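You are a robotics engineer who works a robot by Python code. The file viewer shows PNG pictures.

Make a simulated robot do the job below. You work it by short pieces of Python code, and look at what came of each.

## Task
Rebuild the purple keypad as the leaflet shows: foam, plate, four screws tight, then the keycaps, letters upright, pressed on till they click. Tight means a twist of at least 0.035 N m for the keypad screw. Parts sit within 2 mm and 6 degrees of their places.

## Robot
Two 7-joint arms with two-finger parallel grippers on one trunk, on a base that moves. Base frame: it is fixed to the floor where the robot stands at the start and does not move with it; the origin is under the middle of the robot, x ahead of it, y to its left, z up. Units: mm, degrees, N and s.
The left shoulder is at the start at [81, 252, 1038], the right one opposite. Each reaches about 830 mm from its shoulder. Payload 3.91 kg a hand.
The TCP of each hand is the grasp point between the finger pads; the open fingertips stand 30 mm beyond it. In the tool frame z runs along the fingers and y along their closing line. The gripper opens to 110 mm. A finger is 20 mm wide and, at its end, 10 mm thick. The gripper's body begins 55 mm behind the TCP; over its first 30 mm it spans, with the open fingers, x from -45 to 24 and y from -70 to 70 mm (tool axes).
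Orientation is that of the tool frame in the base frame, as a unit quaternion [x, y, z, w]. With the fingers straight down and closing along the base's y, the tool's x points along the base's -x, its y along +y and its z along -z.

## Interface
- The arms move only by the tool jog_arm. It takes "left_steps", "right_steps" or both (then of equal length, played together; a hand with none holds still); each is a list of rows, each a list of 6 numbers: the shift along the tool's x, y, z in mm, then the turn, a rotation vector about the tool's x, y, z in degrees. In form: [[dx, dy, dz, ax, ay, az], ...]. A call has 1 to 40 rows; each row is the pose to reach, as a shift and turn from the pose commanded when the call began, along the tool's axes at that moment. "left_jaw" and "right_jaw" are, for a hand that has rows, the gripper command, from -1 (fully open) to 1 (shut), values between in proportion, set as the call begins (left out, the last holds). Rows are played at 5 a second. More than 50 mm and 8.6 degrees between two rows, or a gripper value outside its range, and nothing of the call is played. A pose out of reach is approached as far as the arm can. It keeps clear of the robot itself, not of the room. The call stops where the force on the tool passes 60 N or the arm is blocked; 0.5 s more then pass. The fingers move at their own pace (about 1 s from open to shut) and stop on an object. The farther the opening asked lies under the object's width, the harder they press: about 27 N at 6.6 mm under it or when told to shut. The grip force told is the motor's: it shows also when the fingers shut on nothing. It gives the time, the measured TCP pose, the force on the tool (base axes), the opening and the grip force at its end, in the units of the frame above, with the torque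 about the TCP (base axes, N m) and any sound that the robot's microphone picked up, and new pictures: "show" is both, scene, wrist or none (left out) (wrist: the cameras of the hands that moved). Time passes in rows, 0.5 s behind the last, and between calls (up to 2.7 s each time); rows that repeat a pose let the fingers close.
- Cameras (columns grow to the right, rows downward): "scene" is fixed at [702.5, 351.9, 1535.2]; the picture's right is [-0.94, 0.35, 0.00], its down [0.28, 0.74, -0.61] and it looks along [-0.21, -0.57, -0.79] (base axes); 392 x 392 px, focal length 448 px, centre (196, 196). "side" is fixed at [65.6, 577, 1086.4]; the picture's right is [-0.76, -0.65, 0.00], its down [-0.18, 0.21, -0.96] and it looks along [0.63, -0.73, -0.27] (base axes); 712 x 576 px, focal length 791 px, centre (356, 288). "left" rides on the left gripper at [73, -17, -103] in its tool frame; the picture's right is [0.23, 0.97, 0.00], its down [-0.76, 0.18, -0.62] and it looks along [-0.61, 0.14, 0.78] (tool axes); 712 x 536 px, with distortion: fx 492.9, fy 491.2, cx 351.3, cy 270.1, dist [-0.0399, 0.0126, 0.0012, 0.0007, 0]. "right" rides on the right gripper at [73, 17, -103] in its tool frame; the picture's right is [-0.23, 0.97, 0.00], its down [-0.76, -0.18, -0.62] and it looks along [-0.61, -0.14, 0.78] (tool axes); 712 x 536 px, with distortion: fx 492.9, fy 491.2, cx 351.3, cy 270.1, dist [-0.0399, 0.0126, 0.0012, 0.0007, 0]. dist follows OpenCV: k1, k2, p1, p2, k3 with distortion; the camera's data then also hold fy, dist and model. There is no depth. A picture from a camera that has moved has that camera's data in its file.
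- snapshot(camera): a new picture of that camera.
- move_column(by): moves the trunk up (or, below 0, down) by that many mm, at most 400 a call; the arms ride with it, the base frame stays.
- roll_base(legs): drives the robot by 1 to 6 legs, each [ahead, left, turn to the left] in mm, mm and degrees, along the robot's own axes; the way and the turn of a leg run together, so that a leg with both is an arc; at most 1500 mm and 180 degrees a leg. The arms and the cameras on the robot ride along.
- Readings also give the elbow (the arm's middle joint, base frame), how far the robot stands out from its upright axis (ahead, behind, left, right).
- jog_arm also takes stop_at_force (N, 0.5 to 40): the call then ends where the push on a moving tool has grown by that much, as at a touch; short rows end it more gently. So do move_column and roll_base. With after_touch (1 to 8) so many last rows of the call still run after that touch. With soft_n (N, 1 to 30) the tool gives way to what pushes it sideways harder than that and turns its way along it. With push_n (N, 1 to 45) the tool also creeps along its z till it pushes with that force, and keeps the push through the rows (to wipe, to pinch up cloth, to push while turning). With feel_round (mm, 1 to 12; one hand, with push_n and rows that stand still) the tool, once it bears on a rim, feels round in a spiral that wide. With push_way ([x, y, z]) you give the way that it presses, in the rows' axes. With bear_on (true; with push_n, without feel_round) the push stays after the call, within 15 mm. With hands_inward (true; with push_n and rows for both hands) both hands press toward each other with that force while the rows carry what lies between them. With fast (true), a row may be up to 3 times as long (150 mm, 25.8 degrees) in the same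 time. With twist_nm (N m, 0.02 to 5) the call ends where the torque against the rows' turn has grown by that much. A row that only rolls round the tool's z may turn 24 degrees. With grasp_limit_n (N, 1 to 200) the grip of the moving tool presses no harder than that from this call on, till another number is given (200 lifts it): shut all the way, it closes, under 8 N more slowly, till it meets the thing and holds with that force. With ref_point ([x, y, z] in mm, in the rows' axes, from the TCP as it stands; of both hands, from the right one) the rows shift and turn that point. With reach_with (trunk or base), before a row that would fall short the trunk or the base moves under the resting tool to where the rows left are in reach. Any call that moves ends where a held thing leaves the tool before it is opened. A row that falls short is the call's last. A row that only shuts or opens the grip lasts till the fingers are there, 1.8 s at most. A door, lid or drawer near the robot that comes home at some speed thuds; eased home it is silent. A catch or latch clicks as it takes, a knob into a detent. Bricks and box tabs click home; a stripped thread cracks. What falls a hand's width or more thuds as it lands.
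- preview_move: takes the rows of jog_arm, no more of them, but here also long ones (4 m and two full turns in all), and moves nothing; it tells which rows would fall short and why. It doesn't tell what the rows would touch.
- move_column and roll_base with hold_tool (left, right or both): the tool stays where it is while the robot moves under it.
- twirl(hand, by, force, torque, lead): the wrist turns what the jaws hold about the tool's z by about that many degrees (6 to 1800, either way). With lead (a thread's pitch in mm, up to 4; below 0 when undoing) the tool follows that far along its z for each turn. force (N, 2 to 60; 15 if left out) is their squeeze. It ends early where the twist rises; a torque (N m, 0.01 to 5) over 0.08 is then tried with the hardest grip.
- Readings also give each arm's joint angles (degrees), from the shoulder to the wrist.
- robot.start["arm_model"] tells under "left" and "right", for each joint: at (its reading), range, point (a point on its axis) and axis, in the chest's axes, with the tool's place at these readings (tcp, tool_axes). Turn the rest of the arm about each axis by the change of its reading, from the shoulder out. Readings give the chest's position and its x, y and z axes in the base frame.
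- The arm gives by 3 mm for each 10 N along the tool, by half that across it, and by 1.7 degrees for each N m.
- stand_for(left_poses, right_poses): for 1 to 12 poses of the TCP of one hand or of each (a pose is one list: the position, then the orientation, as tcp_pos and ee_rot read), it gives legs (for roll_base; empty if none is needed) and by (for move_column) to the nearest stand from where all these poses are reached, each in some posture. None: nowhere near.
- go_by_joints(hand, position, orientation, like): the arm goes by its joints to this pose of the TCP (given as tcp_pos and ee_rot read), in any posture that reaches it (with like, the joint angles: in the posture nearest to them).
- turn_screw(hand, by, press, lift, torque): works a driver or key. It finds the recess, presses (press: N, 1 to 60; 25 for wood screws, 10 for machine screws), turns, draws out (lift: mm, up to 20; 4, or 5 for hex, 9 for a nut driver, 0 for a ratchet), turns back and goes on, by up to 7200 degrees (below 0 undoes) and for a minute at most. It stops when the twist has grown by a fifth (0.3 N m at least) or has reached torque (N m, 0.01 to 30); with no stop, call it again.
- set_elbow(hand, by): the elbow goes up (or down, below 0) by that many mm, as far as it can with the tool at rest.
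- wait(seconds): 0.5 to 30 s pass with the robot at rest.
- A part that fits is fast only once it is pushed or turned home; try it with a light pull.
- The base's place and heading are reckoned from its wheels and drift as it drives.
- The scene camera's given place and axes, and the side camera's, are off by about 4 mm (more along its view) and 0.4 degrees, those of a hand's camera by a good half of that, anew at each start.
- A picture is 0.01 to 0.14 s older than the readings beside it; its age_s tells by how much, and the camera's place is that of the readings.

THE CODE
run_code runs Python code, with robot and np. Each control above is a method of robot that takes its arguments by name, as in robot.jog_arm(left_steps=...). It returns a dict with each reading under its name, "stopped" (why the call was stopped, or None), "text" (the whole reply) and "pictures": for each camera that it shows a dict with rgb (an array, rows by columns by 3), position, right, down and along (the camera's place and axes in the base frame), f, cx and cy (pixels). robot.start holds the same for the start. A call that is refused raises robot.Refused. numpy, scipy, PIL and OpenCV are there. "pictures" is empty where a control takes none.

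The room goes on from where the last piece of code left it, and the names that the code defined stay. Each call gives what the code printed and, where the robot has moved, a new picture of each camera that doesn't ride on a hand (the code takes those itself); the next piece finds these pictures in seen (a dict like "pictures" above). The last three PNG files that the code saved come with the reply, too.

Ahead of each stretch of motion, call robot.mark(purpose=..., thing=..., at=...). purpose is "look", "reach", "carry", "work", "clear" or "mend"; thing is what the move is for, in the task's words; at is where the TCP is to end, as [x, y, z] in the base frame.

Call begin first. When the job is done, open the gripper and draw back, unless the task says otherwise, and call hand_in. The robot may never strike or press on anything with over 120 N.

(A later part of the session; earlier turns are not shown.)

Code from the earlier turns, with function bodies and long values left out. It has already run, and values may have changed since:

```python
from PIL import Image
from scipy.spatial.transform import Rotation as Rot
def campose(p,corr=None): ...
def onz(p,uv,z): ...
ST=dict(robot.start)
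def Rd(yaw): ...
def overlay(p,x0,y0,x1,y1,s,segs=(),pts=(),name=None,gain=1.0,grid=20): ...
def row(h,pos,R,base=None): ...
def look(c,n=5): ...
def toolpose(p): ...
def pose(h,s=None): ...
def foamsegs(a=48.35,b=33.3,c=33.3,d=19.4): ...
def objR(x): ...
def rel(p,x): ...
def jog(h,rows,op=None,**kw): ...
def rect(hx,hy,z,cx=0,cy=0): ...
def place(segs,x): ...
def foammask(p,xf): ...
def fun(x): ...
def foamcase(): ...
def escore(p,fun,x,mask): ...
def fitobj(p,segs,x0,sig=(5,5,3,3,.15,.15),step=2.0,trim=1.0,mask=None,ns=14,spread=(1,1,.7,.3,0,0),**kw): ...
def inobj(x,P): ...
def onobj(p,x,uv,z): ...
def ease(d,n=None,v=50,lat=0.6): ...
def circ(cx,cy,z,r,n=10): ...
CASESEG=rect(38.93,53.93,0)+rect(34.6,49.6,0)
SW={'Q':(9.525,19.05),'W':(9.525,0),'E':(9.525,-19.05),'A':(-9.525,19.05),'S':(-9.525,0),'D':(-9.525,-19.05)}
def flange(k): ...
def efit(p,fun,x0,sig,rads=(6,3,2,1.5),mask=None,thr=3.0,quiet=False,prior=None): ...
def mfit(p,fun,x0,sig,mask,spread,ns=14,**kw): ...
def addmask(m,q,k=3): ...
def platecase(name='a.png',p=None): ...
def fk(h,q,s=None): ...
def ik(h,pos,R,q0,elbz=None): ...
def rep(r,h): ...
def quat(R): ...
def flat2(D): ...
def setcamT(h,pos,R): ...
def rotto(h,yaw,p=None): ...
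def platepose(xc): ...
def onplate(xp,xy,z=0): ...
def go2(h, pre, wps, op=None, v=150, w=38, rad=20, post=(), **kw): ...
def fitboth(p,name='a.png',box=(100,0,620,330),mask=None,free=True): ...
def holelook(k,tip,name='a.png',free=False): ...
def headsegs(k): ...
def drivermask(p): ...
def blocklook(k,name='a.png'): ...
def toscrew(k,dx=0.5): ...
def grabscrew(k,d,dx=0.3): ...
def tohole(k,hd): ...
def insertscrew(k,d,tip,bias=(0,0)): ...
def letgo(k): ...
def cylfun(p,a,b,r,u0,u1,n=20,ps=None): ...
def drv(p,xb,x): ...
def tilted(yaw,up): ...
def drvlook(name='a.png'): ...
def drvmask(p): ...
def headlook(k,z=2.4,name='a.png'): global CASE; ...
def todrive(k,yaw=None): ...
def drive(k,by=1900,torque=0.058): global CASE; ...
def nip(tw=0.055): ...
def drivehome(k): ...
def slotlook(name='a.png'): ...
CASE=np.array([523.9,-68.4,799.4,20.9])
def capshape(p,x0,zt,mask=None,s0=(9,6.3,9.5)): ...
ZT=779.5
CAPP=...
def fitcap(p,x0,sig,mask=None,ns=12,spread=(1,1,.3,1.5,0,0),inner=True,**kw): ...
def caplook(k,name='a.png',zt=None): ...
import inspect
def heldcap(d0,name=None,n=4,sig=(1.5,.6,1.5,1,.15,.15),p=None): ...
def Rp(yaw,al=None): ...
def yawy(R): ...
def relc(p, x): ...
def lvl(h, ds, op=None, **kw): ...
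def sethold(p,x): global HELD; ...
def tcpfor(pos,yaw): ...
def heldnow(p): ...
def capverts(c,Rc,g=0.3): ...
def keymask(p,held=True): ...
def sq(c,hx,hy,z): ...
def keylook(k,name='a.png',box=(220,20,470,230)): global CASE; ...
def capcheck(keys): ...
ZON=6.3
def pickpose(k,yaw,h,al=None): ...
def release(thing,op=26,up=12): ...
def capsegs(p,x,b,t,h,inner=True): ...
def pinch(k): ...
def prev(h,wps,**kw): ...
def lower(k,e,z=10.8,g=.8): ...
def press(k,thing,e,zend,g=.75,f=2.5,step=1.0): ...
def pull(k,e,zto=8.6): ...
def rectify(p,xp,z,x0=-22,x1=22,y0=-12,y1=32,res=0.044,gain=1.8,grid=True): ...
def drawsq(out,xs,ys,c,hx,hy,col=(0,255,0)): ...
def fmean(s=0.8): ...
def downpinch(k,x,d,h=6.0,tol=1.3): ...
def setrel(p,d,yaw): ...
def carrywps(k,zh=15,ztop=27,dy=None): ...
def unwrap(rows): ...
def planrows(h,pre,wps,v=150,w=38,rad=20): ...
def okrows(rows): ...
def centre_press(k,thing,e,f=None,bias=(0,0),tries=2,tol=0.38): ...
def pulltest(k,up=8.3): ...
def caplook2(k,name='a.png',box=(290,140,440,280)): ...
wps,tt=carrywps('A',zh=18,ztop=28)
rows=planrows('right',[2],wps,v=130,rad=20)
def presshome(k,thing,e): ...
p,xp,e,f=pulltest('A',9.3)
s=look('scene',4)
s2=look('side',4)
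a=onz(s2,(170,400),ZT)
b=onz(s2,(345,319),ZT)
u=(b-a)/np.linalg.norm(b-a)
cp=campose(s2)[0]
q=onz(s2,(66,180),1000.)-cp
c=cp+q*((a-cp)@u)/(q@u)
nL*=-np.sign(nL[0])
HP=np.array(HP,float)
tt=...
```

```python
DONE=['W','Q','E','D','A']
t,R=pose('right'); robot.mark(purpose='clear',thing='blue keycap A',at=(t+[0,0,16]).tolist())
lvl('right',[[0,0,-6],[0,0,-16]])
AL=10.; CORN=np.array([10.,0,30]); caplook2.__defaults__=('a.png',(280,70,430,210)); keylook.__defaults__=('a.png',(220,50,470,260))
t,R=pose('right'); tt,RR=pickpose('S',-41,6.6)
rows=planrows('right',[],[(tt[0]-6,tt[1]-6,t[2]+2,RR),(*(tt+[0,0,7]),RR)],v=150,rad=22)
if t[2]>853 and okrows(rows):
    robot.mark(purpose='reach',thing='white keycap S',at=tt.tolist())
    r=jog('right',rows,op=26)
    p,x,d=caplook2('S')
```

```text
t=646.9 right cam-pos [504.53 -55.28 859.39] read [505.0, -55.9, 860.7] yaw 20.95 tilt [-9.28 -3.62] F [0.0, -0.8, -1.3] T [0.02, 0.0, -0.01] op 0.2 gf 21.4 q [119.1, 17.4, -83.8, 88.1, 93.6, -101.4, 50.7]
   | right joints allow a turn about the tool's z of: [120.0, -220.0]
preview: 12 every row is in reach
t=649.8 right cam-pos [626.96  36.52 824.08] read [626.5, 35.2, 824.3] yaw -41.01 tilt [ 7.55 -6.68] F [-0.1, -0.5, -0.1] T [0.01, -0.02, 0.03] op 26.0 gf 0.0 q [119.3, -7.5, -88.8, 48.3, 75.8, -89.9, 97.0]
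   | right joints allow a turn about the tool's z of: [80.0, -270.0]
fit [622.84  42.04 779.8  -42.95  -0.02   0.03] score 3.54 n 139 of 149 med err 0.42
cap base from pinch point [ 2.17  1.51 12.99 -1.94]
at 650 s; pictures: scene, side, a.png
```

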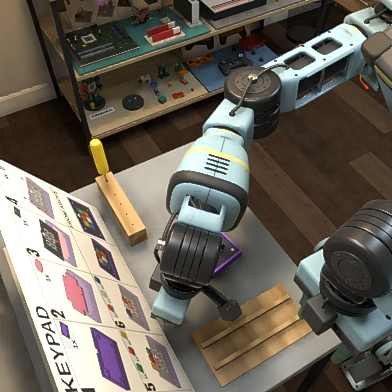

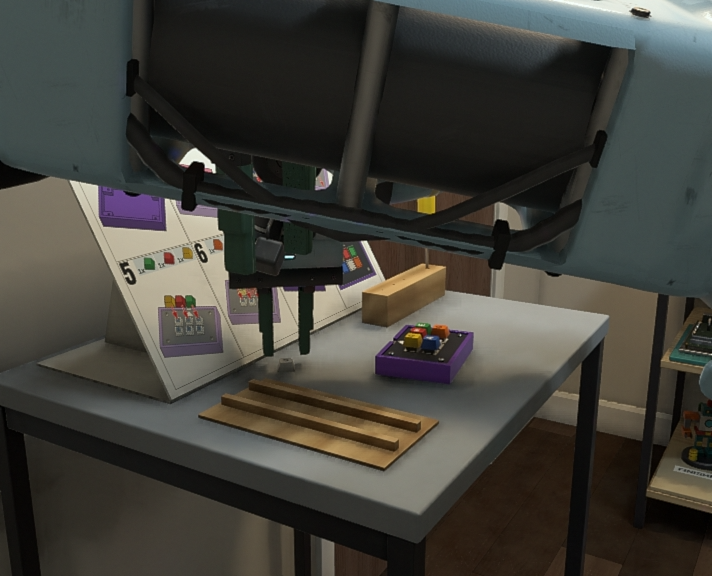

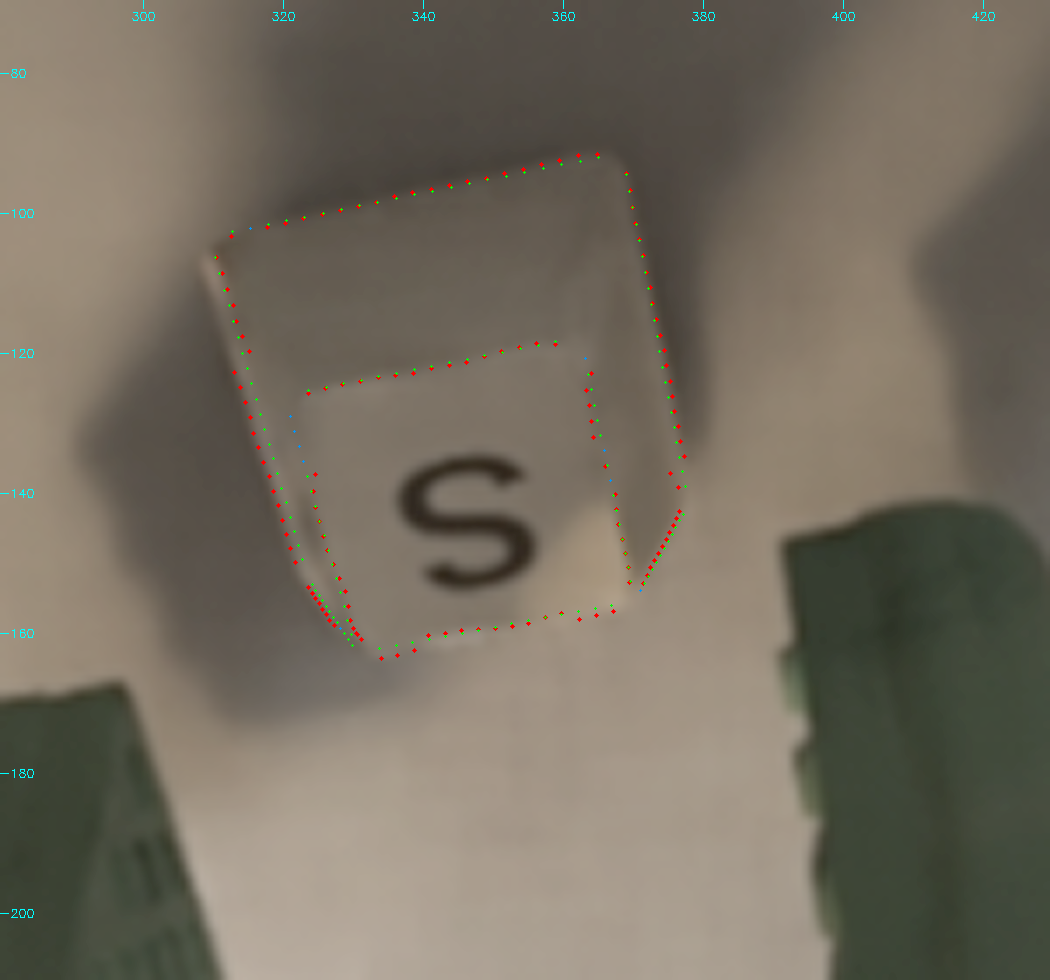

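```python
p,x,d=downpinch('S',x,d,h=6.4,tol=0.6)
```

```text
t=650.6 right cam-pos [626.06  39.73 817.22] read [627.8, 38.4, 816.9] yaw -42.33 tilt [ 7.31 -6.79] F [0.4, 0.3, 0.3] T [-0.02, 0.01, 0.03] op 26.0 gf 0.1 q [118.6, -8.3, -88.9, 47.0, 75.4, -89.5, 98.0]
   | right joints allow a turn about the tool's z of: [70.0, -270.0]
fit [622.25  42.6  779.15 -41.85   0.1    0.05] score 3.86 n 143 of 149 med err 0.44
cap base from pinch point [ 0.13 -0.39  6.79  0.48]
t=651.8 right cam-pos [627.65  39.73 819.1 ] read [626.4, 37.9, 819.9] yaw -42.23 tilt [ 7.5  -6.71] F [0.3, 0.0, 2.1] T [-0.04, 0.0, -0.02] op 12.5 gf 4.6 q [118.7, -8.3, -88.8, 47.1, 75.4, -89.7, 98.0]
   | right_mean force: [-0.14, 0.17, 0.46]
   | right joints allow a turn about the tool's z of: [70.0, -270.0]
fit [623.94  43.74 779.08 -43.61   0.04   0.01] score 3.52 n 86 of 149 med err 0.34
cap base from pinch point [ 0.87  0.43  8.73 -1.37]
at 652 s; pictures: scene, side, a.png, b.png
```

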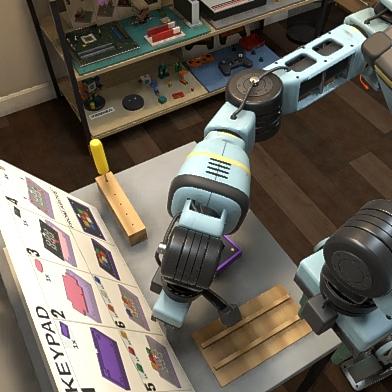

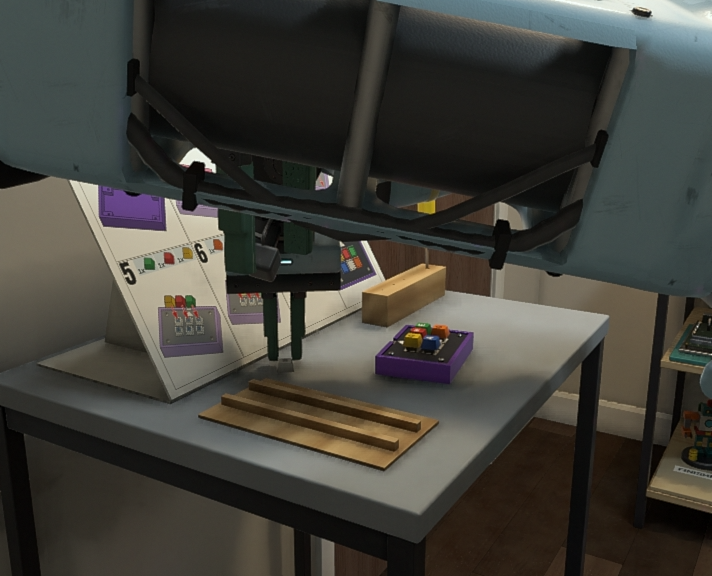

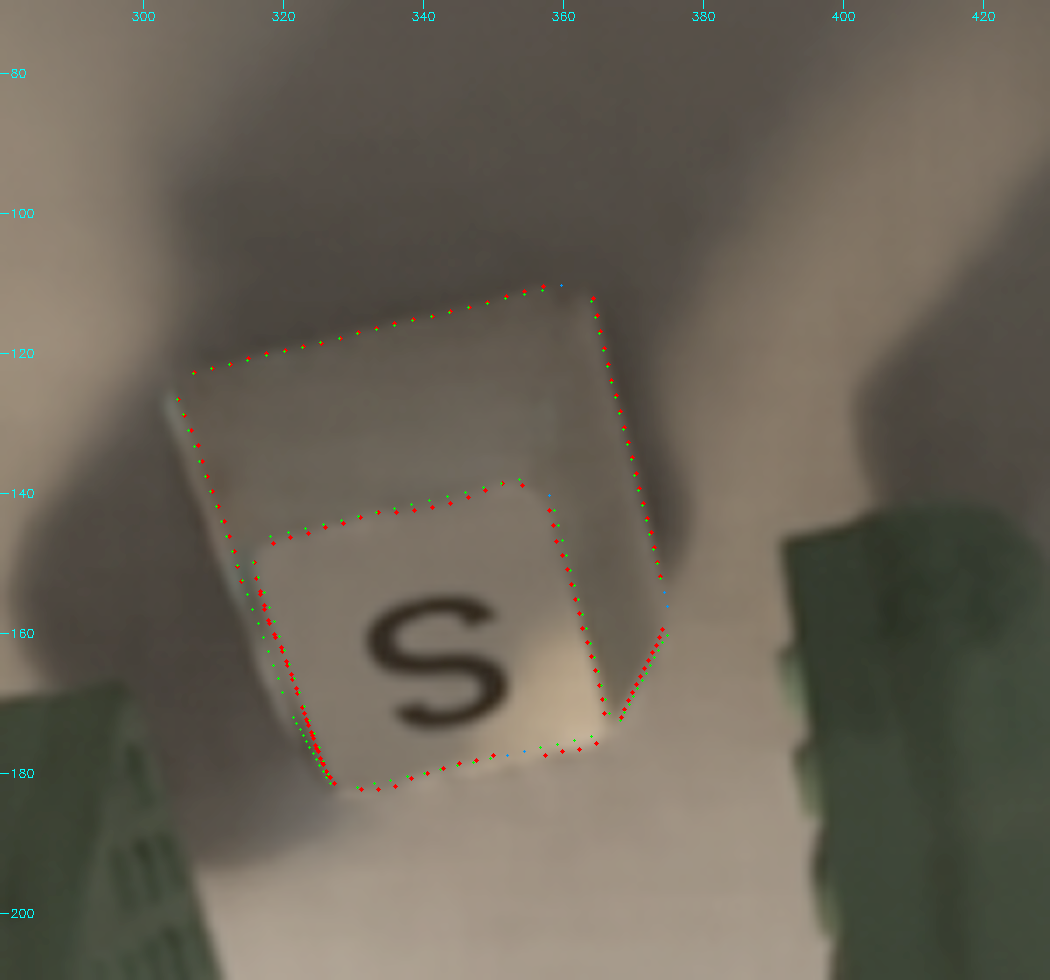

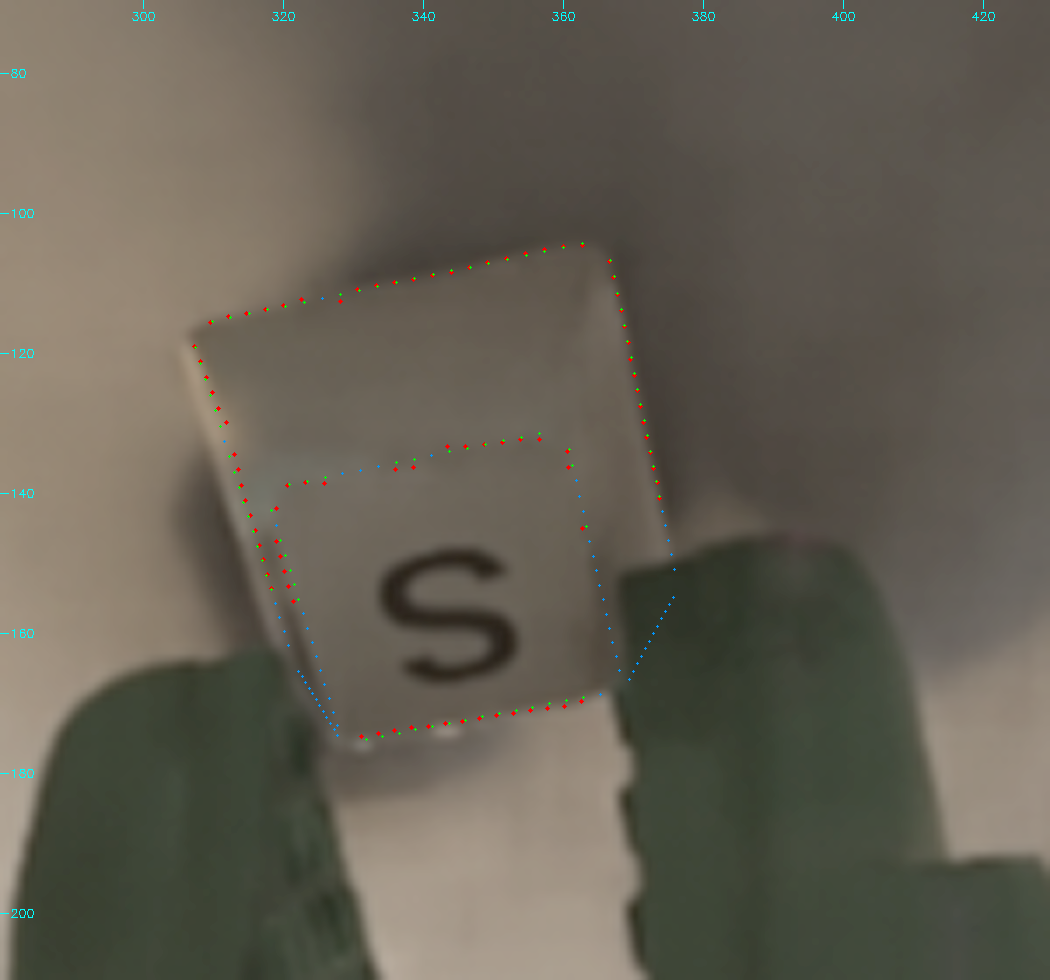

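```python
t,R=pose('right'); robot.mark(purpose='mend',thing='white keycap S',at=(t-[0,0,3.2]).tolist())
CAPP['S']=(x[0],x[1],x[3])
lvl('right',[[0,0,0],[0.3,0.3,1.3,-1.0]],op=24)
p,x,d=caplook2('S'); CAPP['S']=(x[0],x[1],x[3])
if abs(d[0])<1.2 and abs(d[1])<1.2 and 4.9<d[2]<6.1 and abs(d[3])<0.9: p,x,d=pinch('S')
```

```text
t=652.9 right cam-pos [626.7   40.31 815.74] read [626.6, 39.2, 816.5] yaw -43.30 tilt [ 7.32 -6.92] F [-0.1, 0.3, -0.4] T [-0.01, 0.01, 0.02] op 23.4 gf 0.1 q [118.5, -8.4, -88.8, 46.9, 75.3, -89.7, 99.0]
   | right joints allow a turn about the tool's z of: [70.0, -270.0]
fit [623.    44.72 780.   -44.47  -0.01   0.03] score 4.05 n 142 of 149 med err 0.38
cap base from pinch point [ 1.15  0.68  4.45 -1.16]
at 653 s; pictures: scene, side, a.png
```

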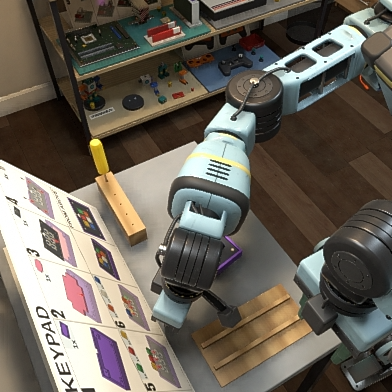

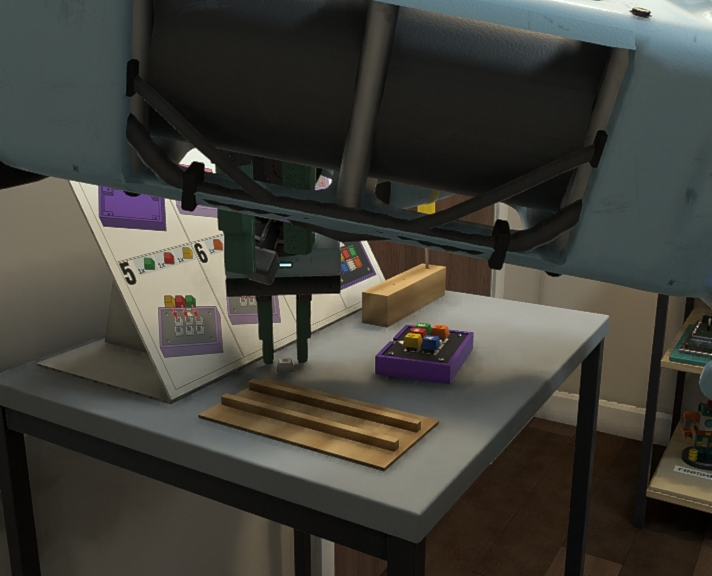

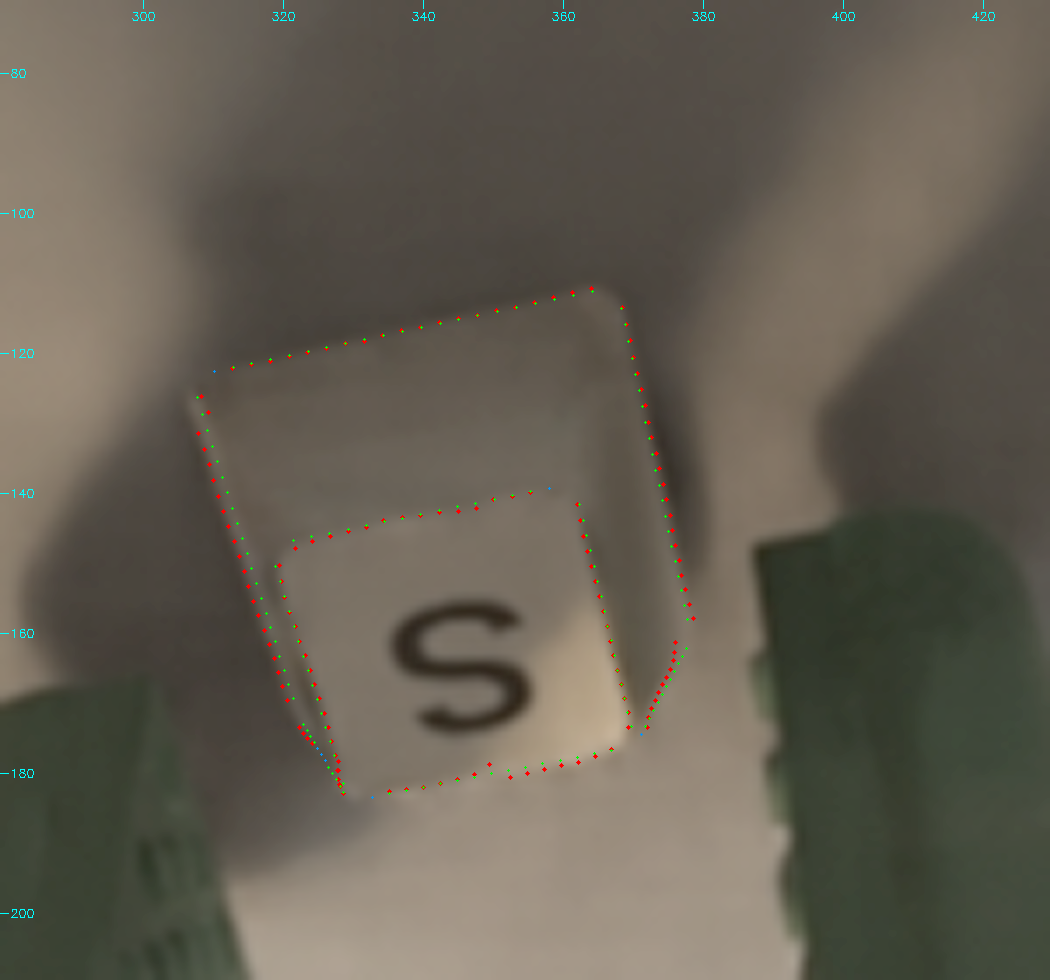

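```python
lvl('right',[[0.7,0.4,-0.6,-1.0]])
p,x,d=caplook2('S'); CAPP['S']=(x[0],x[1],x[3]); d0=d
if abs(d[0])<1.3 and abs(d[1])<1.3 and 4.6<d[2]<6.3 and abs(d[3])<1.0: p,x,d=pinch('S'); f=fmean(1.0); print(ST['right_opening'])
```

```text
t=653.6 right cam-pos [626.15  40.46 816.76] read [626.4, 39.8, 816.6] yaw -44.28 tilt [ 7.15 -6.94] F [-0.3, 0.1, 0.3] T [-0.01, 0.02, 0.0] op 23.4 gf 0.0 q [118.4, -8.7, -88.7, 46.4, 75.2, -89.9, 99.8]
   | right joints allow a turn about the tool's z of: [70.0, -270.0]
fit [622.72  43.61 780.67 -44.34  -0.03   0.03] score 4.14 n 146 of 149 med err 0.41
cap base from pinch point [ 0.03 -0.15  4.81 -0.07]
t=654.7 right cam-pos [626.06  40.48 816.85] read [626.4, 39.7, 816.8] yaw -44.26 tilt [ 7.15 -6.93] F [-0.9, -0.9, -0.2] T [-0.01, 0.0, 0.02] op 13.7 gf 6.8 q [118.4, -8.7, -88.7, 46.5, 75.2, -89.9, 99.8]
   | right_mean force: [-0.02, 0.08, 0.03]
   | right joints allow a turn about the tool's z of: [70.0, -270.0]
fit [623.58  43.47 779.84 -44.29  -0.02   0.01] score 3.67 n 73 of 149 med err 0.19
cap base from pinch point [-0.77  0.39  5.73 -0.03]
mean force, hand x y, up: [ 0.06  0.3  -0.09] []
13.7
at 656 s; pictures: scene, side, a.png, b.png
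```

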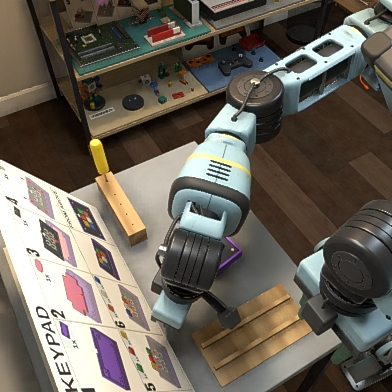

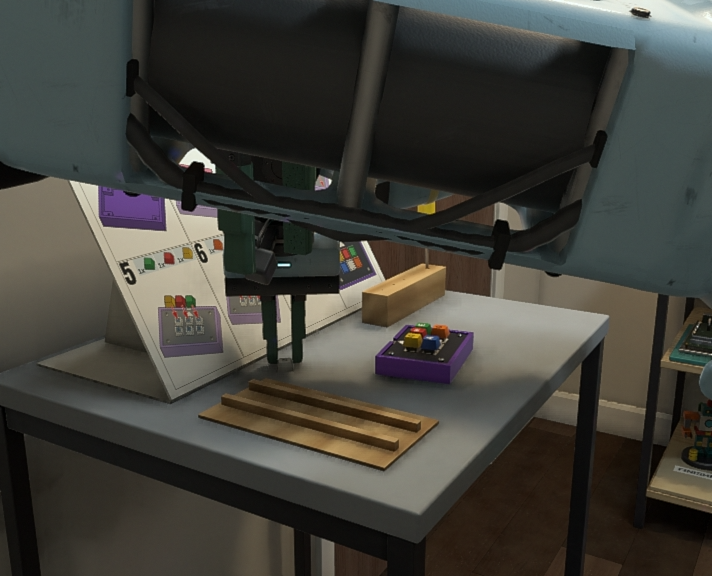

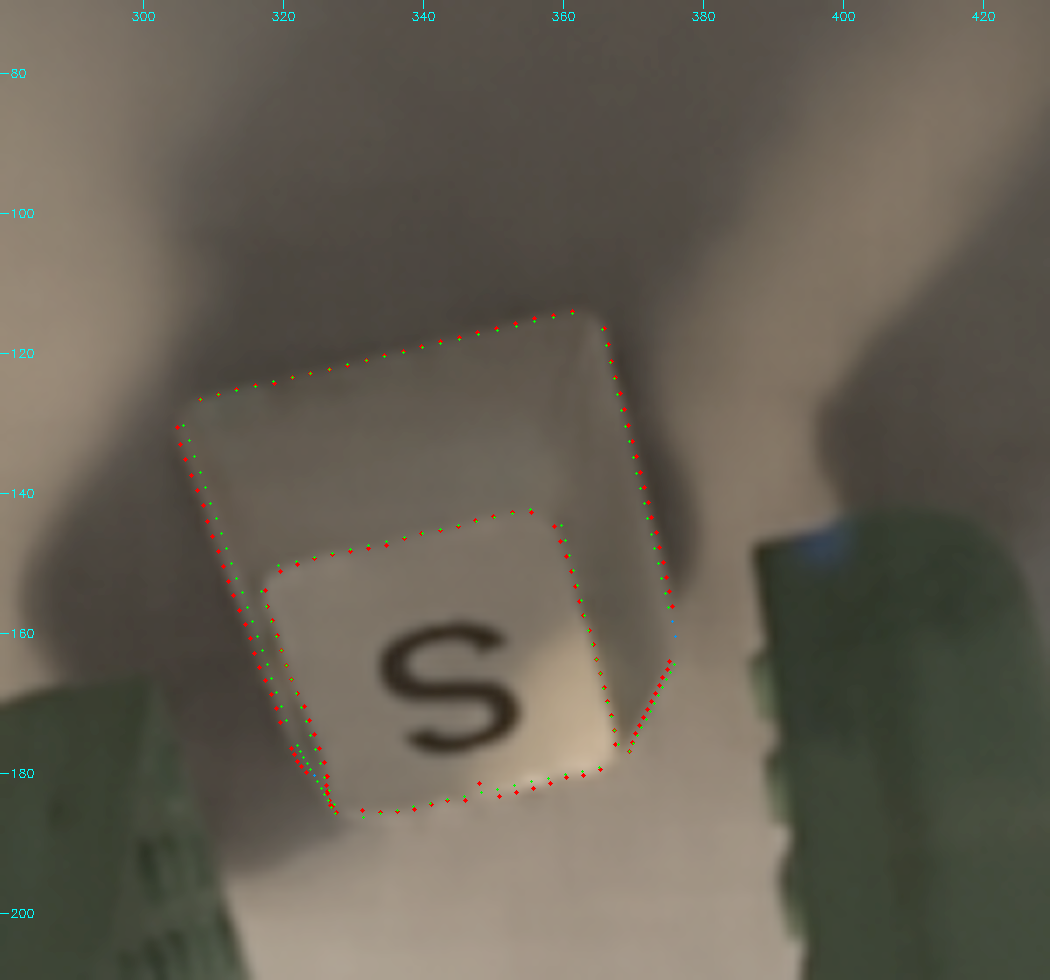

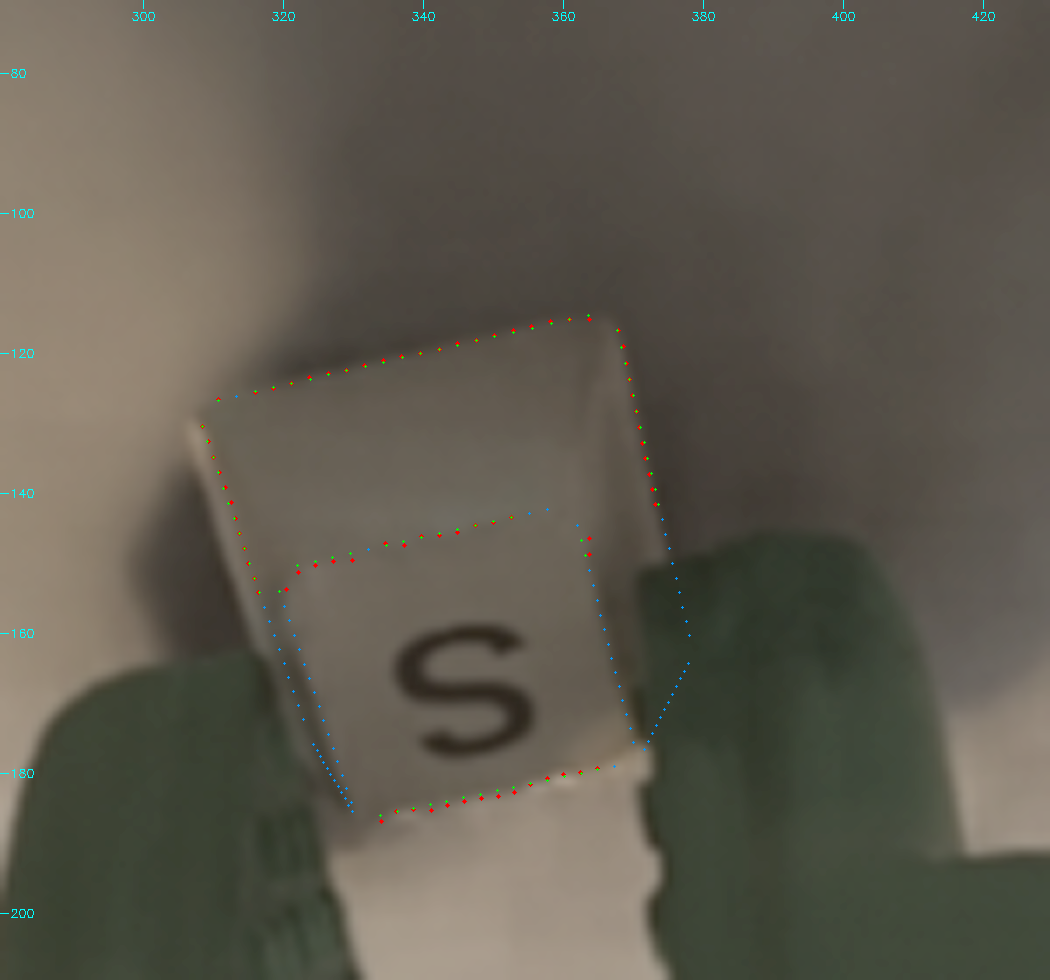

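```python
setrel(p,[-1.2,0.12,6.2],-44.3)
wps,tt=carrywps('S',zh=18.5,ztop=28)
rows=planrows('right',[2],wps,v=140,rad=20)
if okrows(rows):
    robot.mark(purpose='carry',thing='white keycap S',at=(tt-[0,0,10]).tolist())
    r=jog('right',rows)
    p,xp,e=keylook('S')
```

```text
preview: 12 every row is in reach
t=658.6 right cam-pos [518.4  -67.7  854.38] read [520.9, -69.7, 855.3] yaw 20.78 tilt [9.32 3.56] F [1.2, -1.3, -0.3] T [0.02, 0.0, -0.02] op 13.7 gf 6.7 q [119.9, 26.4, -86.6, 103.6, 79.2, -87.0, 56.5]
   | right joints allow a turn about the tool's z of: [120.0, -230.0]
fit [523.9  -67.54 799.12  20.55  -0.03  -0.07] score 6.50 n 336 of 468 med err 0.13
TO GO (level hand axes; z = cap base over plate) [ 0.95 -1.65 19.39] yaw 0.03 cap tilt [-0.02 -0.01]
at 659 s; pictures: scene, side, a.png
```

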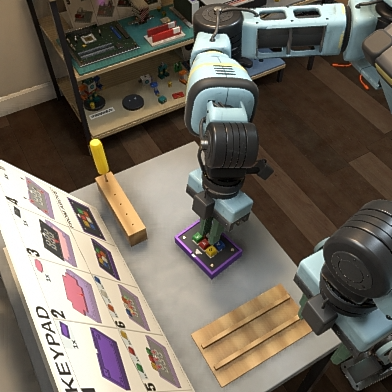

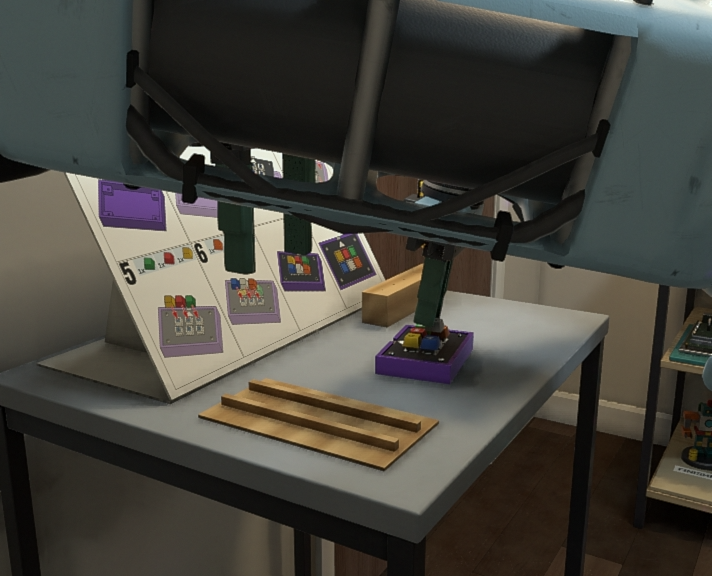

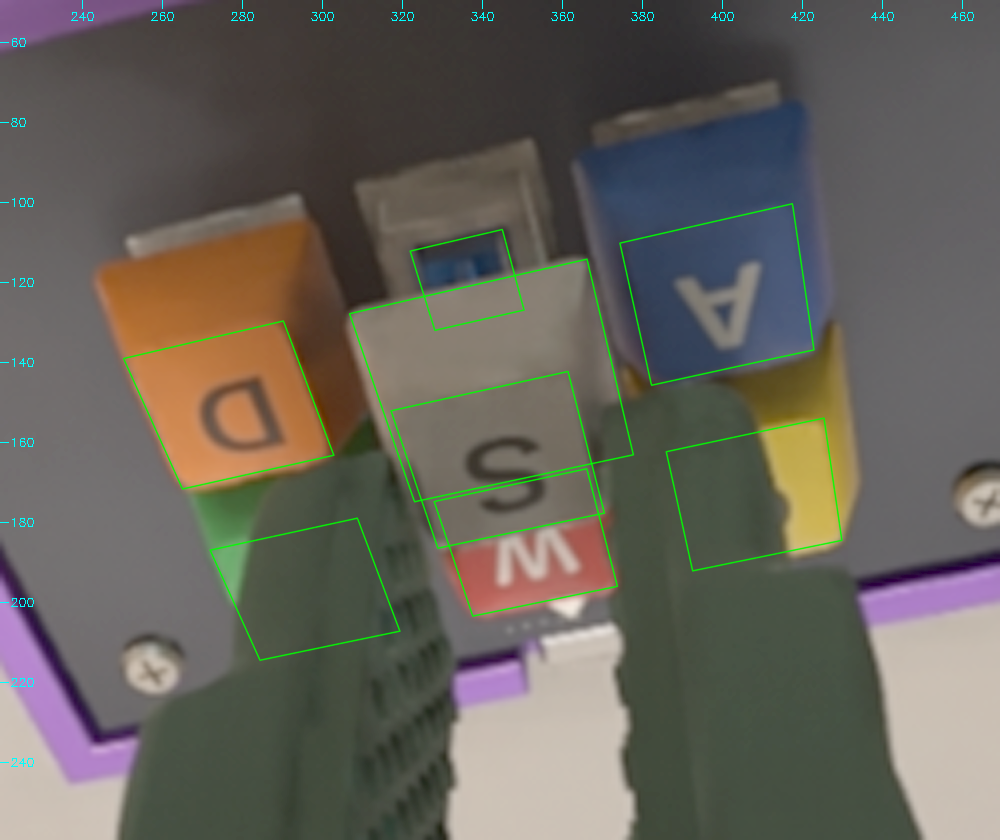

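```python
p,xp,e=lower('S',e,z=11.5,g=.85)
if np.abs(e[:2]).max()<1.1 and e[2]>9.5:
    p,xp,e=lower('S',e,z=8.4,g=.7)
f=fmean(1.2)
```

```text
t=659.3 right cam-pos [516.16 -70.52 846.91] read [518.9, -70.0, 846.3] yaw 20.65 tilt [9.35 3.53] F [0.1, 0.7, -0.6] T [0.0, -0.02, 0.01] op 13.7 gf 6.2 q [119.8, 26.7, -88.0, 103.8, 78.9, -85.7, 56.8]
   | right joints allow a turn about the tool's z of: [120.0, -230.0]
fit [522.6  -69.25 800.34  20.5   -0.02  -0.14] score 6.54 n 356 of 468 med err 0.13
TO GO (level hand axes; z = cap base over plate) [-0.31 -0.93 10.71] yaw 0.11 cap tilt [-0.04  0.  ]
t=660.0 right cam-pos [519.56 -69.47 844.59] read [520.2, -70.5, 845.7] yaw 20.59 tilt [9.28 3.54] F [0.0, -0.2, 1.2] T [0.03, 0.04, -0.01] op 13.7 gf 7.1 q [119.6, 26.7, -88.1, 103.5, 78.7, -85.5, 56.5]
   | right joints allow a turn about the tool's z of: [130.0, -230.0]
fit [524.51 -67.76 799.88  20.45  -0.04  -0.09] score 6.52 n 355 of 468 med err 0.13
TO GO (level hand axes; z = cap base over plate) [ 0.89 -0.02  8.85] yaw 0.11 cap tilt [ 0.04 -0.02]
mean force, hand x y, up: [0.54 0.11 0.84] []
at 661 s; pictures: scene, side, a.png
```

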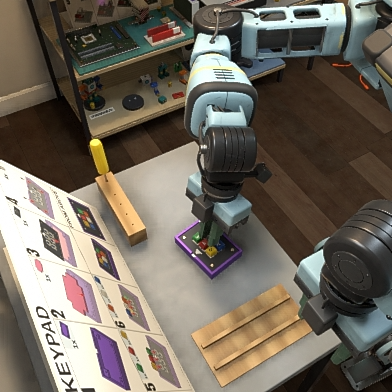

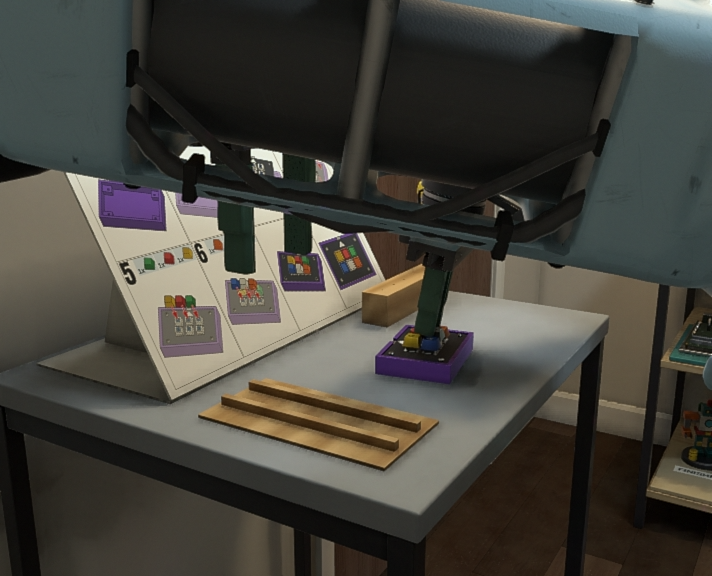

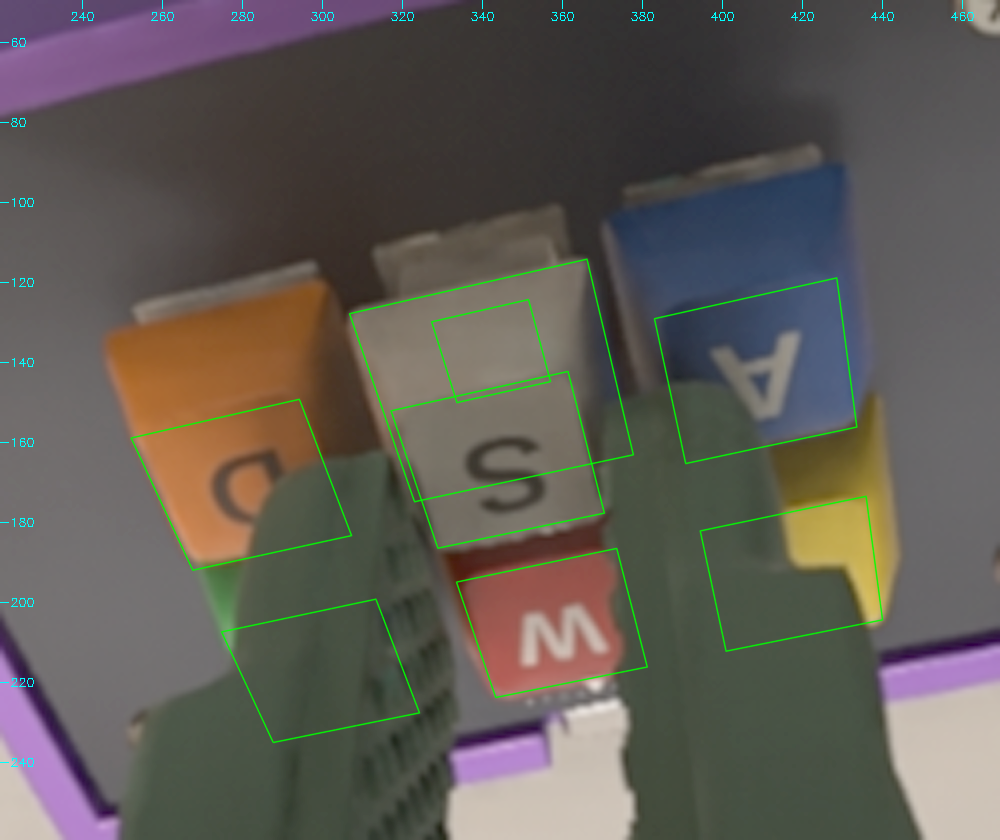

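```python
lvl('right',[[0.85,0,0.4]])
p,xp,e=keylook('S'); f=fmean(1.0)
if np.abs(e[:2]).max()<0.5:
    t,R=pose('right'); up=21.8-(e[2]+6.2); robot.mark(purpose='clear',thing='white keycap S',at=(t+[0,0,up]).tolist())
    jog('right',[[0]*6],op=19)
    lvl('right',[[0,0,-up*.55],[0,0,-up]])
    p,xp,e=keylook('S','b.png')
```

```text
t=661.7 right cam-pos [517.55 -68.88 844.48] read [519.7, -70.2, 845.2] yaw 20.59 tilt [9.27 3.53] F [0.4, 0.0, 1.2] T [-0.01, -0.01, -0.02] op 13.7 gf 7.2 q [119.6, 26.7, -88.1, 103.7, 78.6, -85.6, 56.7]
   | right joints allow a turn about the tool's z of: [120.0, -230.0]
fit [523.31 -67.39 799.66  20.43  -0.03  -0.08] score 6.55 n 356 of 468 med err 0.10
TO GO (level hand axes; z = cap base over plate) [ 0.2  -0.52  8.95] yaw 0.09 cap tilt [ 0.04 -0.01]
mean force, hand x y, up: [-0.4  -0.38  0.71] []
at 663 s; pictures: scene, side, a.png
```

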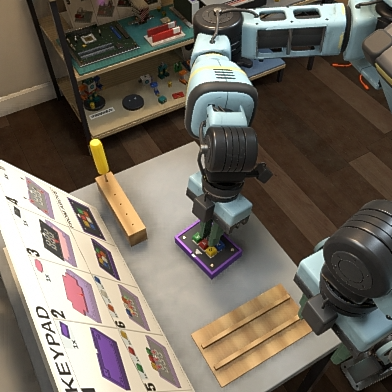

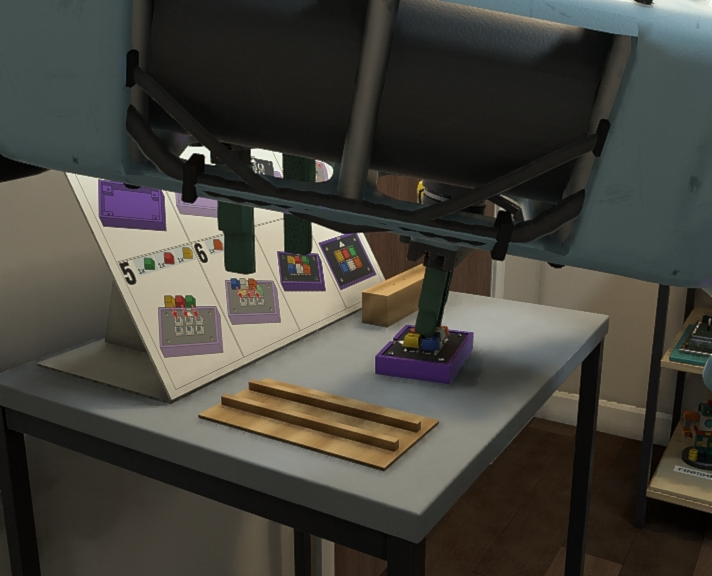

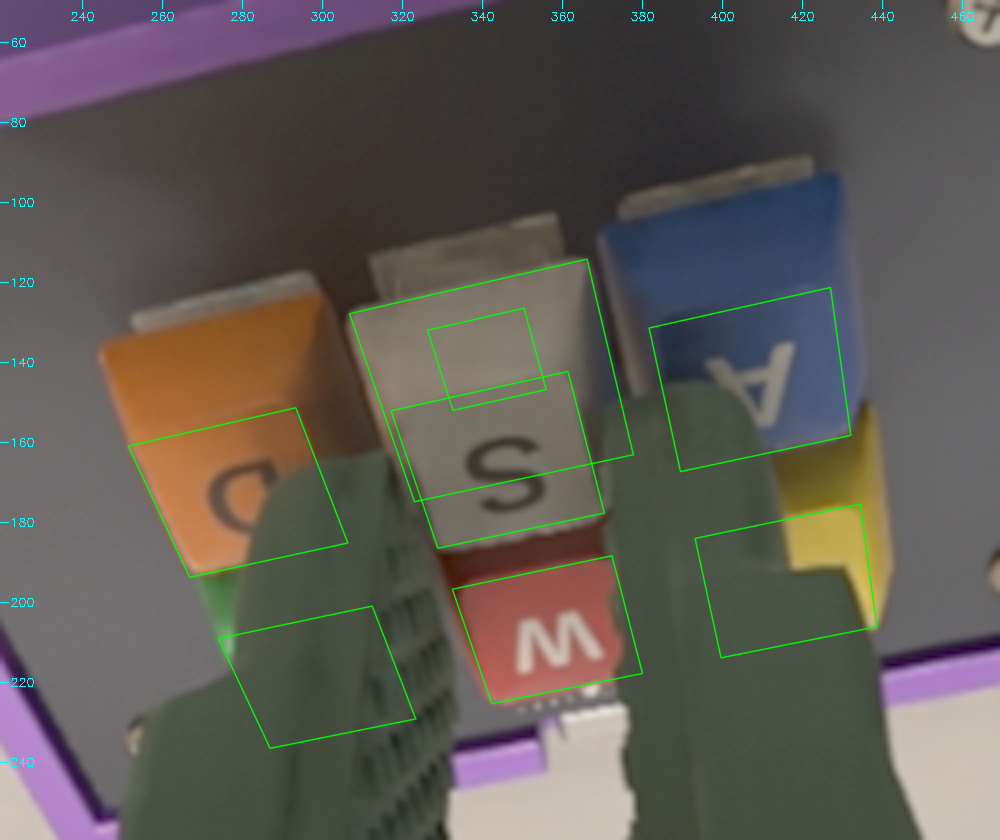

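```python
def tiplook(k,name='a.png'):
    global CASE
    p=look('right',6); xc=fitobj(p,CASESEG,CASE,sig=(5,5,3,3,.15,.15),thr=1.5,step=1.5,mask=keymask(p,False)); xp=platepose(xc); CASE=np.array(xc[:4])
    t,R=toolpose(p); e=Rd(yawy(R)).T@(onplate(xp,SW[k])-t-R@CORN); print('fingertip edge to go (z = over plate)',e)
    segs=[]
    for kk,cc in SW.items(): segs+=sq(cc,6.5,6.05,ZON+9.5)
    overlay(p,220,30,470,240,4,place(segs,xp),[],name,gain=1.7); return p,xp,e
t,R=pose('right'); up=23-(e[2]+6.2); R2_=Rp(yawy(R),19); tt=t+R@CORN+[0,0,up]+Rd(yawy(R))@[-0.6,-0.4,0]-R2_@CORN
robot.mark(purpose='clear',thing='white keycap S',at=tt.tolist())
jog('right',[[0]*6],op=19)
b=pose('right'); t,R=b; rows=[]
for u,v in[(.35,.1),(.75,.55),(1,1)]:
    Rn=R@Rot.from_rotvec([0,-np.radians(9*v),0]).as_matrix(); rows.append(row('right',t+R@CORN+[0,0,up*u]+Rd(yawy(R))@[-0.6*v,-0.4*v,0]-Rn@CORN,Rn,b))
jog('right',rows)
DONE=list('WQEDAS'); p,xp,e=tiplook('S')
im,out,xs,ys=rectify(p,xp,19.0,x0=-24,x1=20,y0=-32,y1=32,res=0.055); drawsq(out,xs,ys,SW['S'],6.5,6.05); Image.fromarray(out).save('b.png')
```

```text
t=663.3 right cam-pos [518.07 -68.19 845.16] read [519.5, -69.9, 845.1] yaw 21.15 tilt [9.34 3.64] F [-0.4, 0.3, 0.8] T [0.03, 0.02, 0.0] op 18.8 gf 0.0 q [119.5, 26.7, -88.1, 103.7, 78.6, -85.5, 56.2]
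   | right_mean force: [0.3, 0.22, 1.02]
   | right joints allow a turn about the tool's z of: [120.0, -230.0]
t=664.3 right cam-pos [515.57 -71.66 852.82] read [514.1, -73.6, 852.7] yaw 21.01 tilt [17.37  6.49] F [0.3, -0.9, 0.4] T [-0.01, 0.05, 0.04] op 19.4 gf 0.0 q [119.3, 30.0, -88.0, 111.4, 70.4, -82.2, 61.4]
   | right joints allow a turn about the tool's z of: [130.0, -240.0]
fit [525.35 -68.55 800.71  20.43  -0.02  -0.13] score 6.88 n 337 of 468 med err 0.10
fingertip edge to go (z = over plate) [-0.43 -0.16 22.11]
at 664 s; pictures: scene, side, a.png, b.png
```

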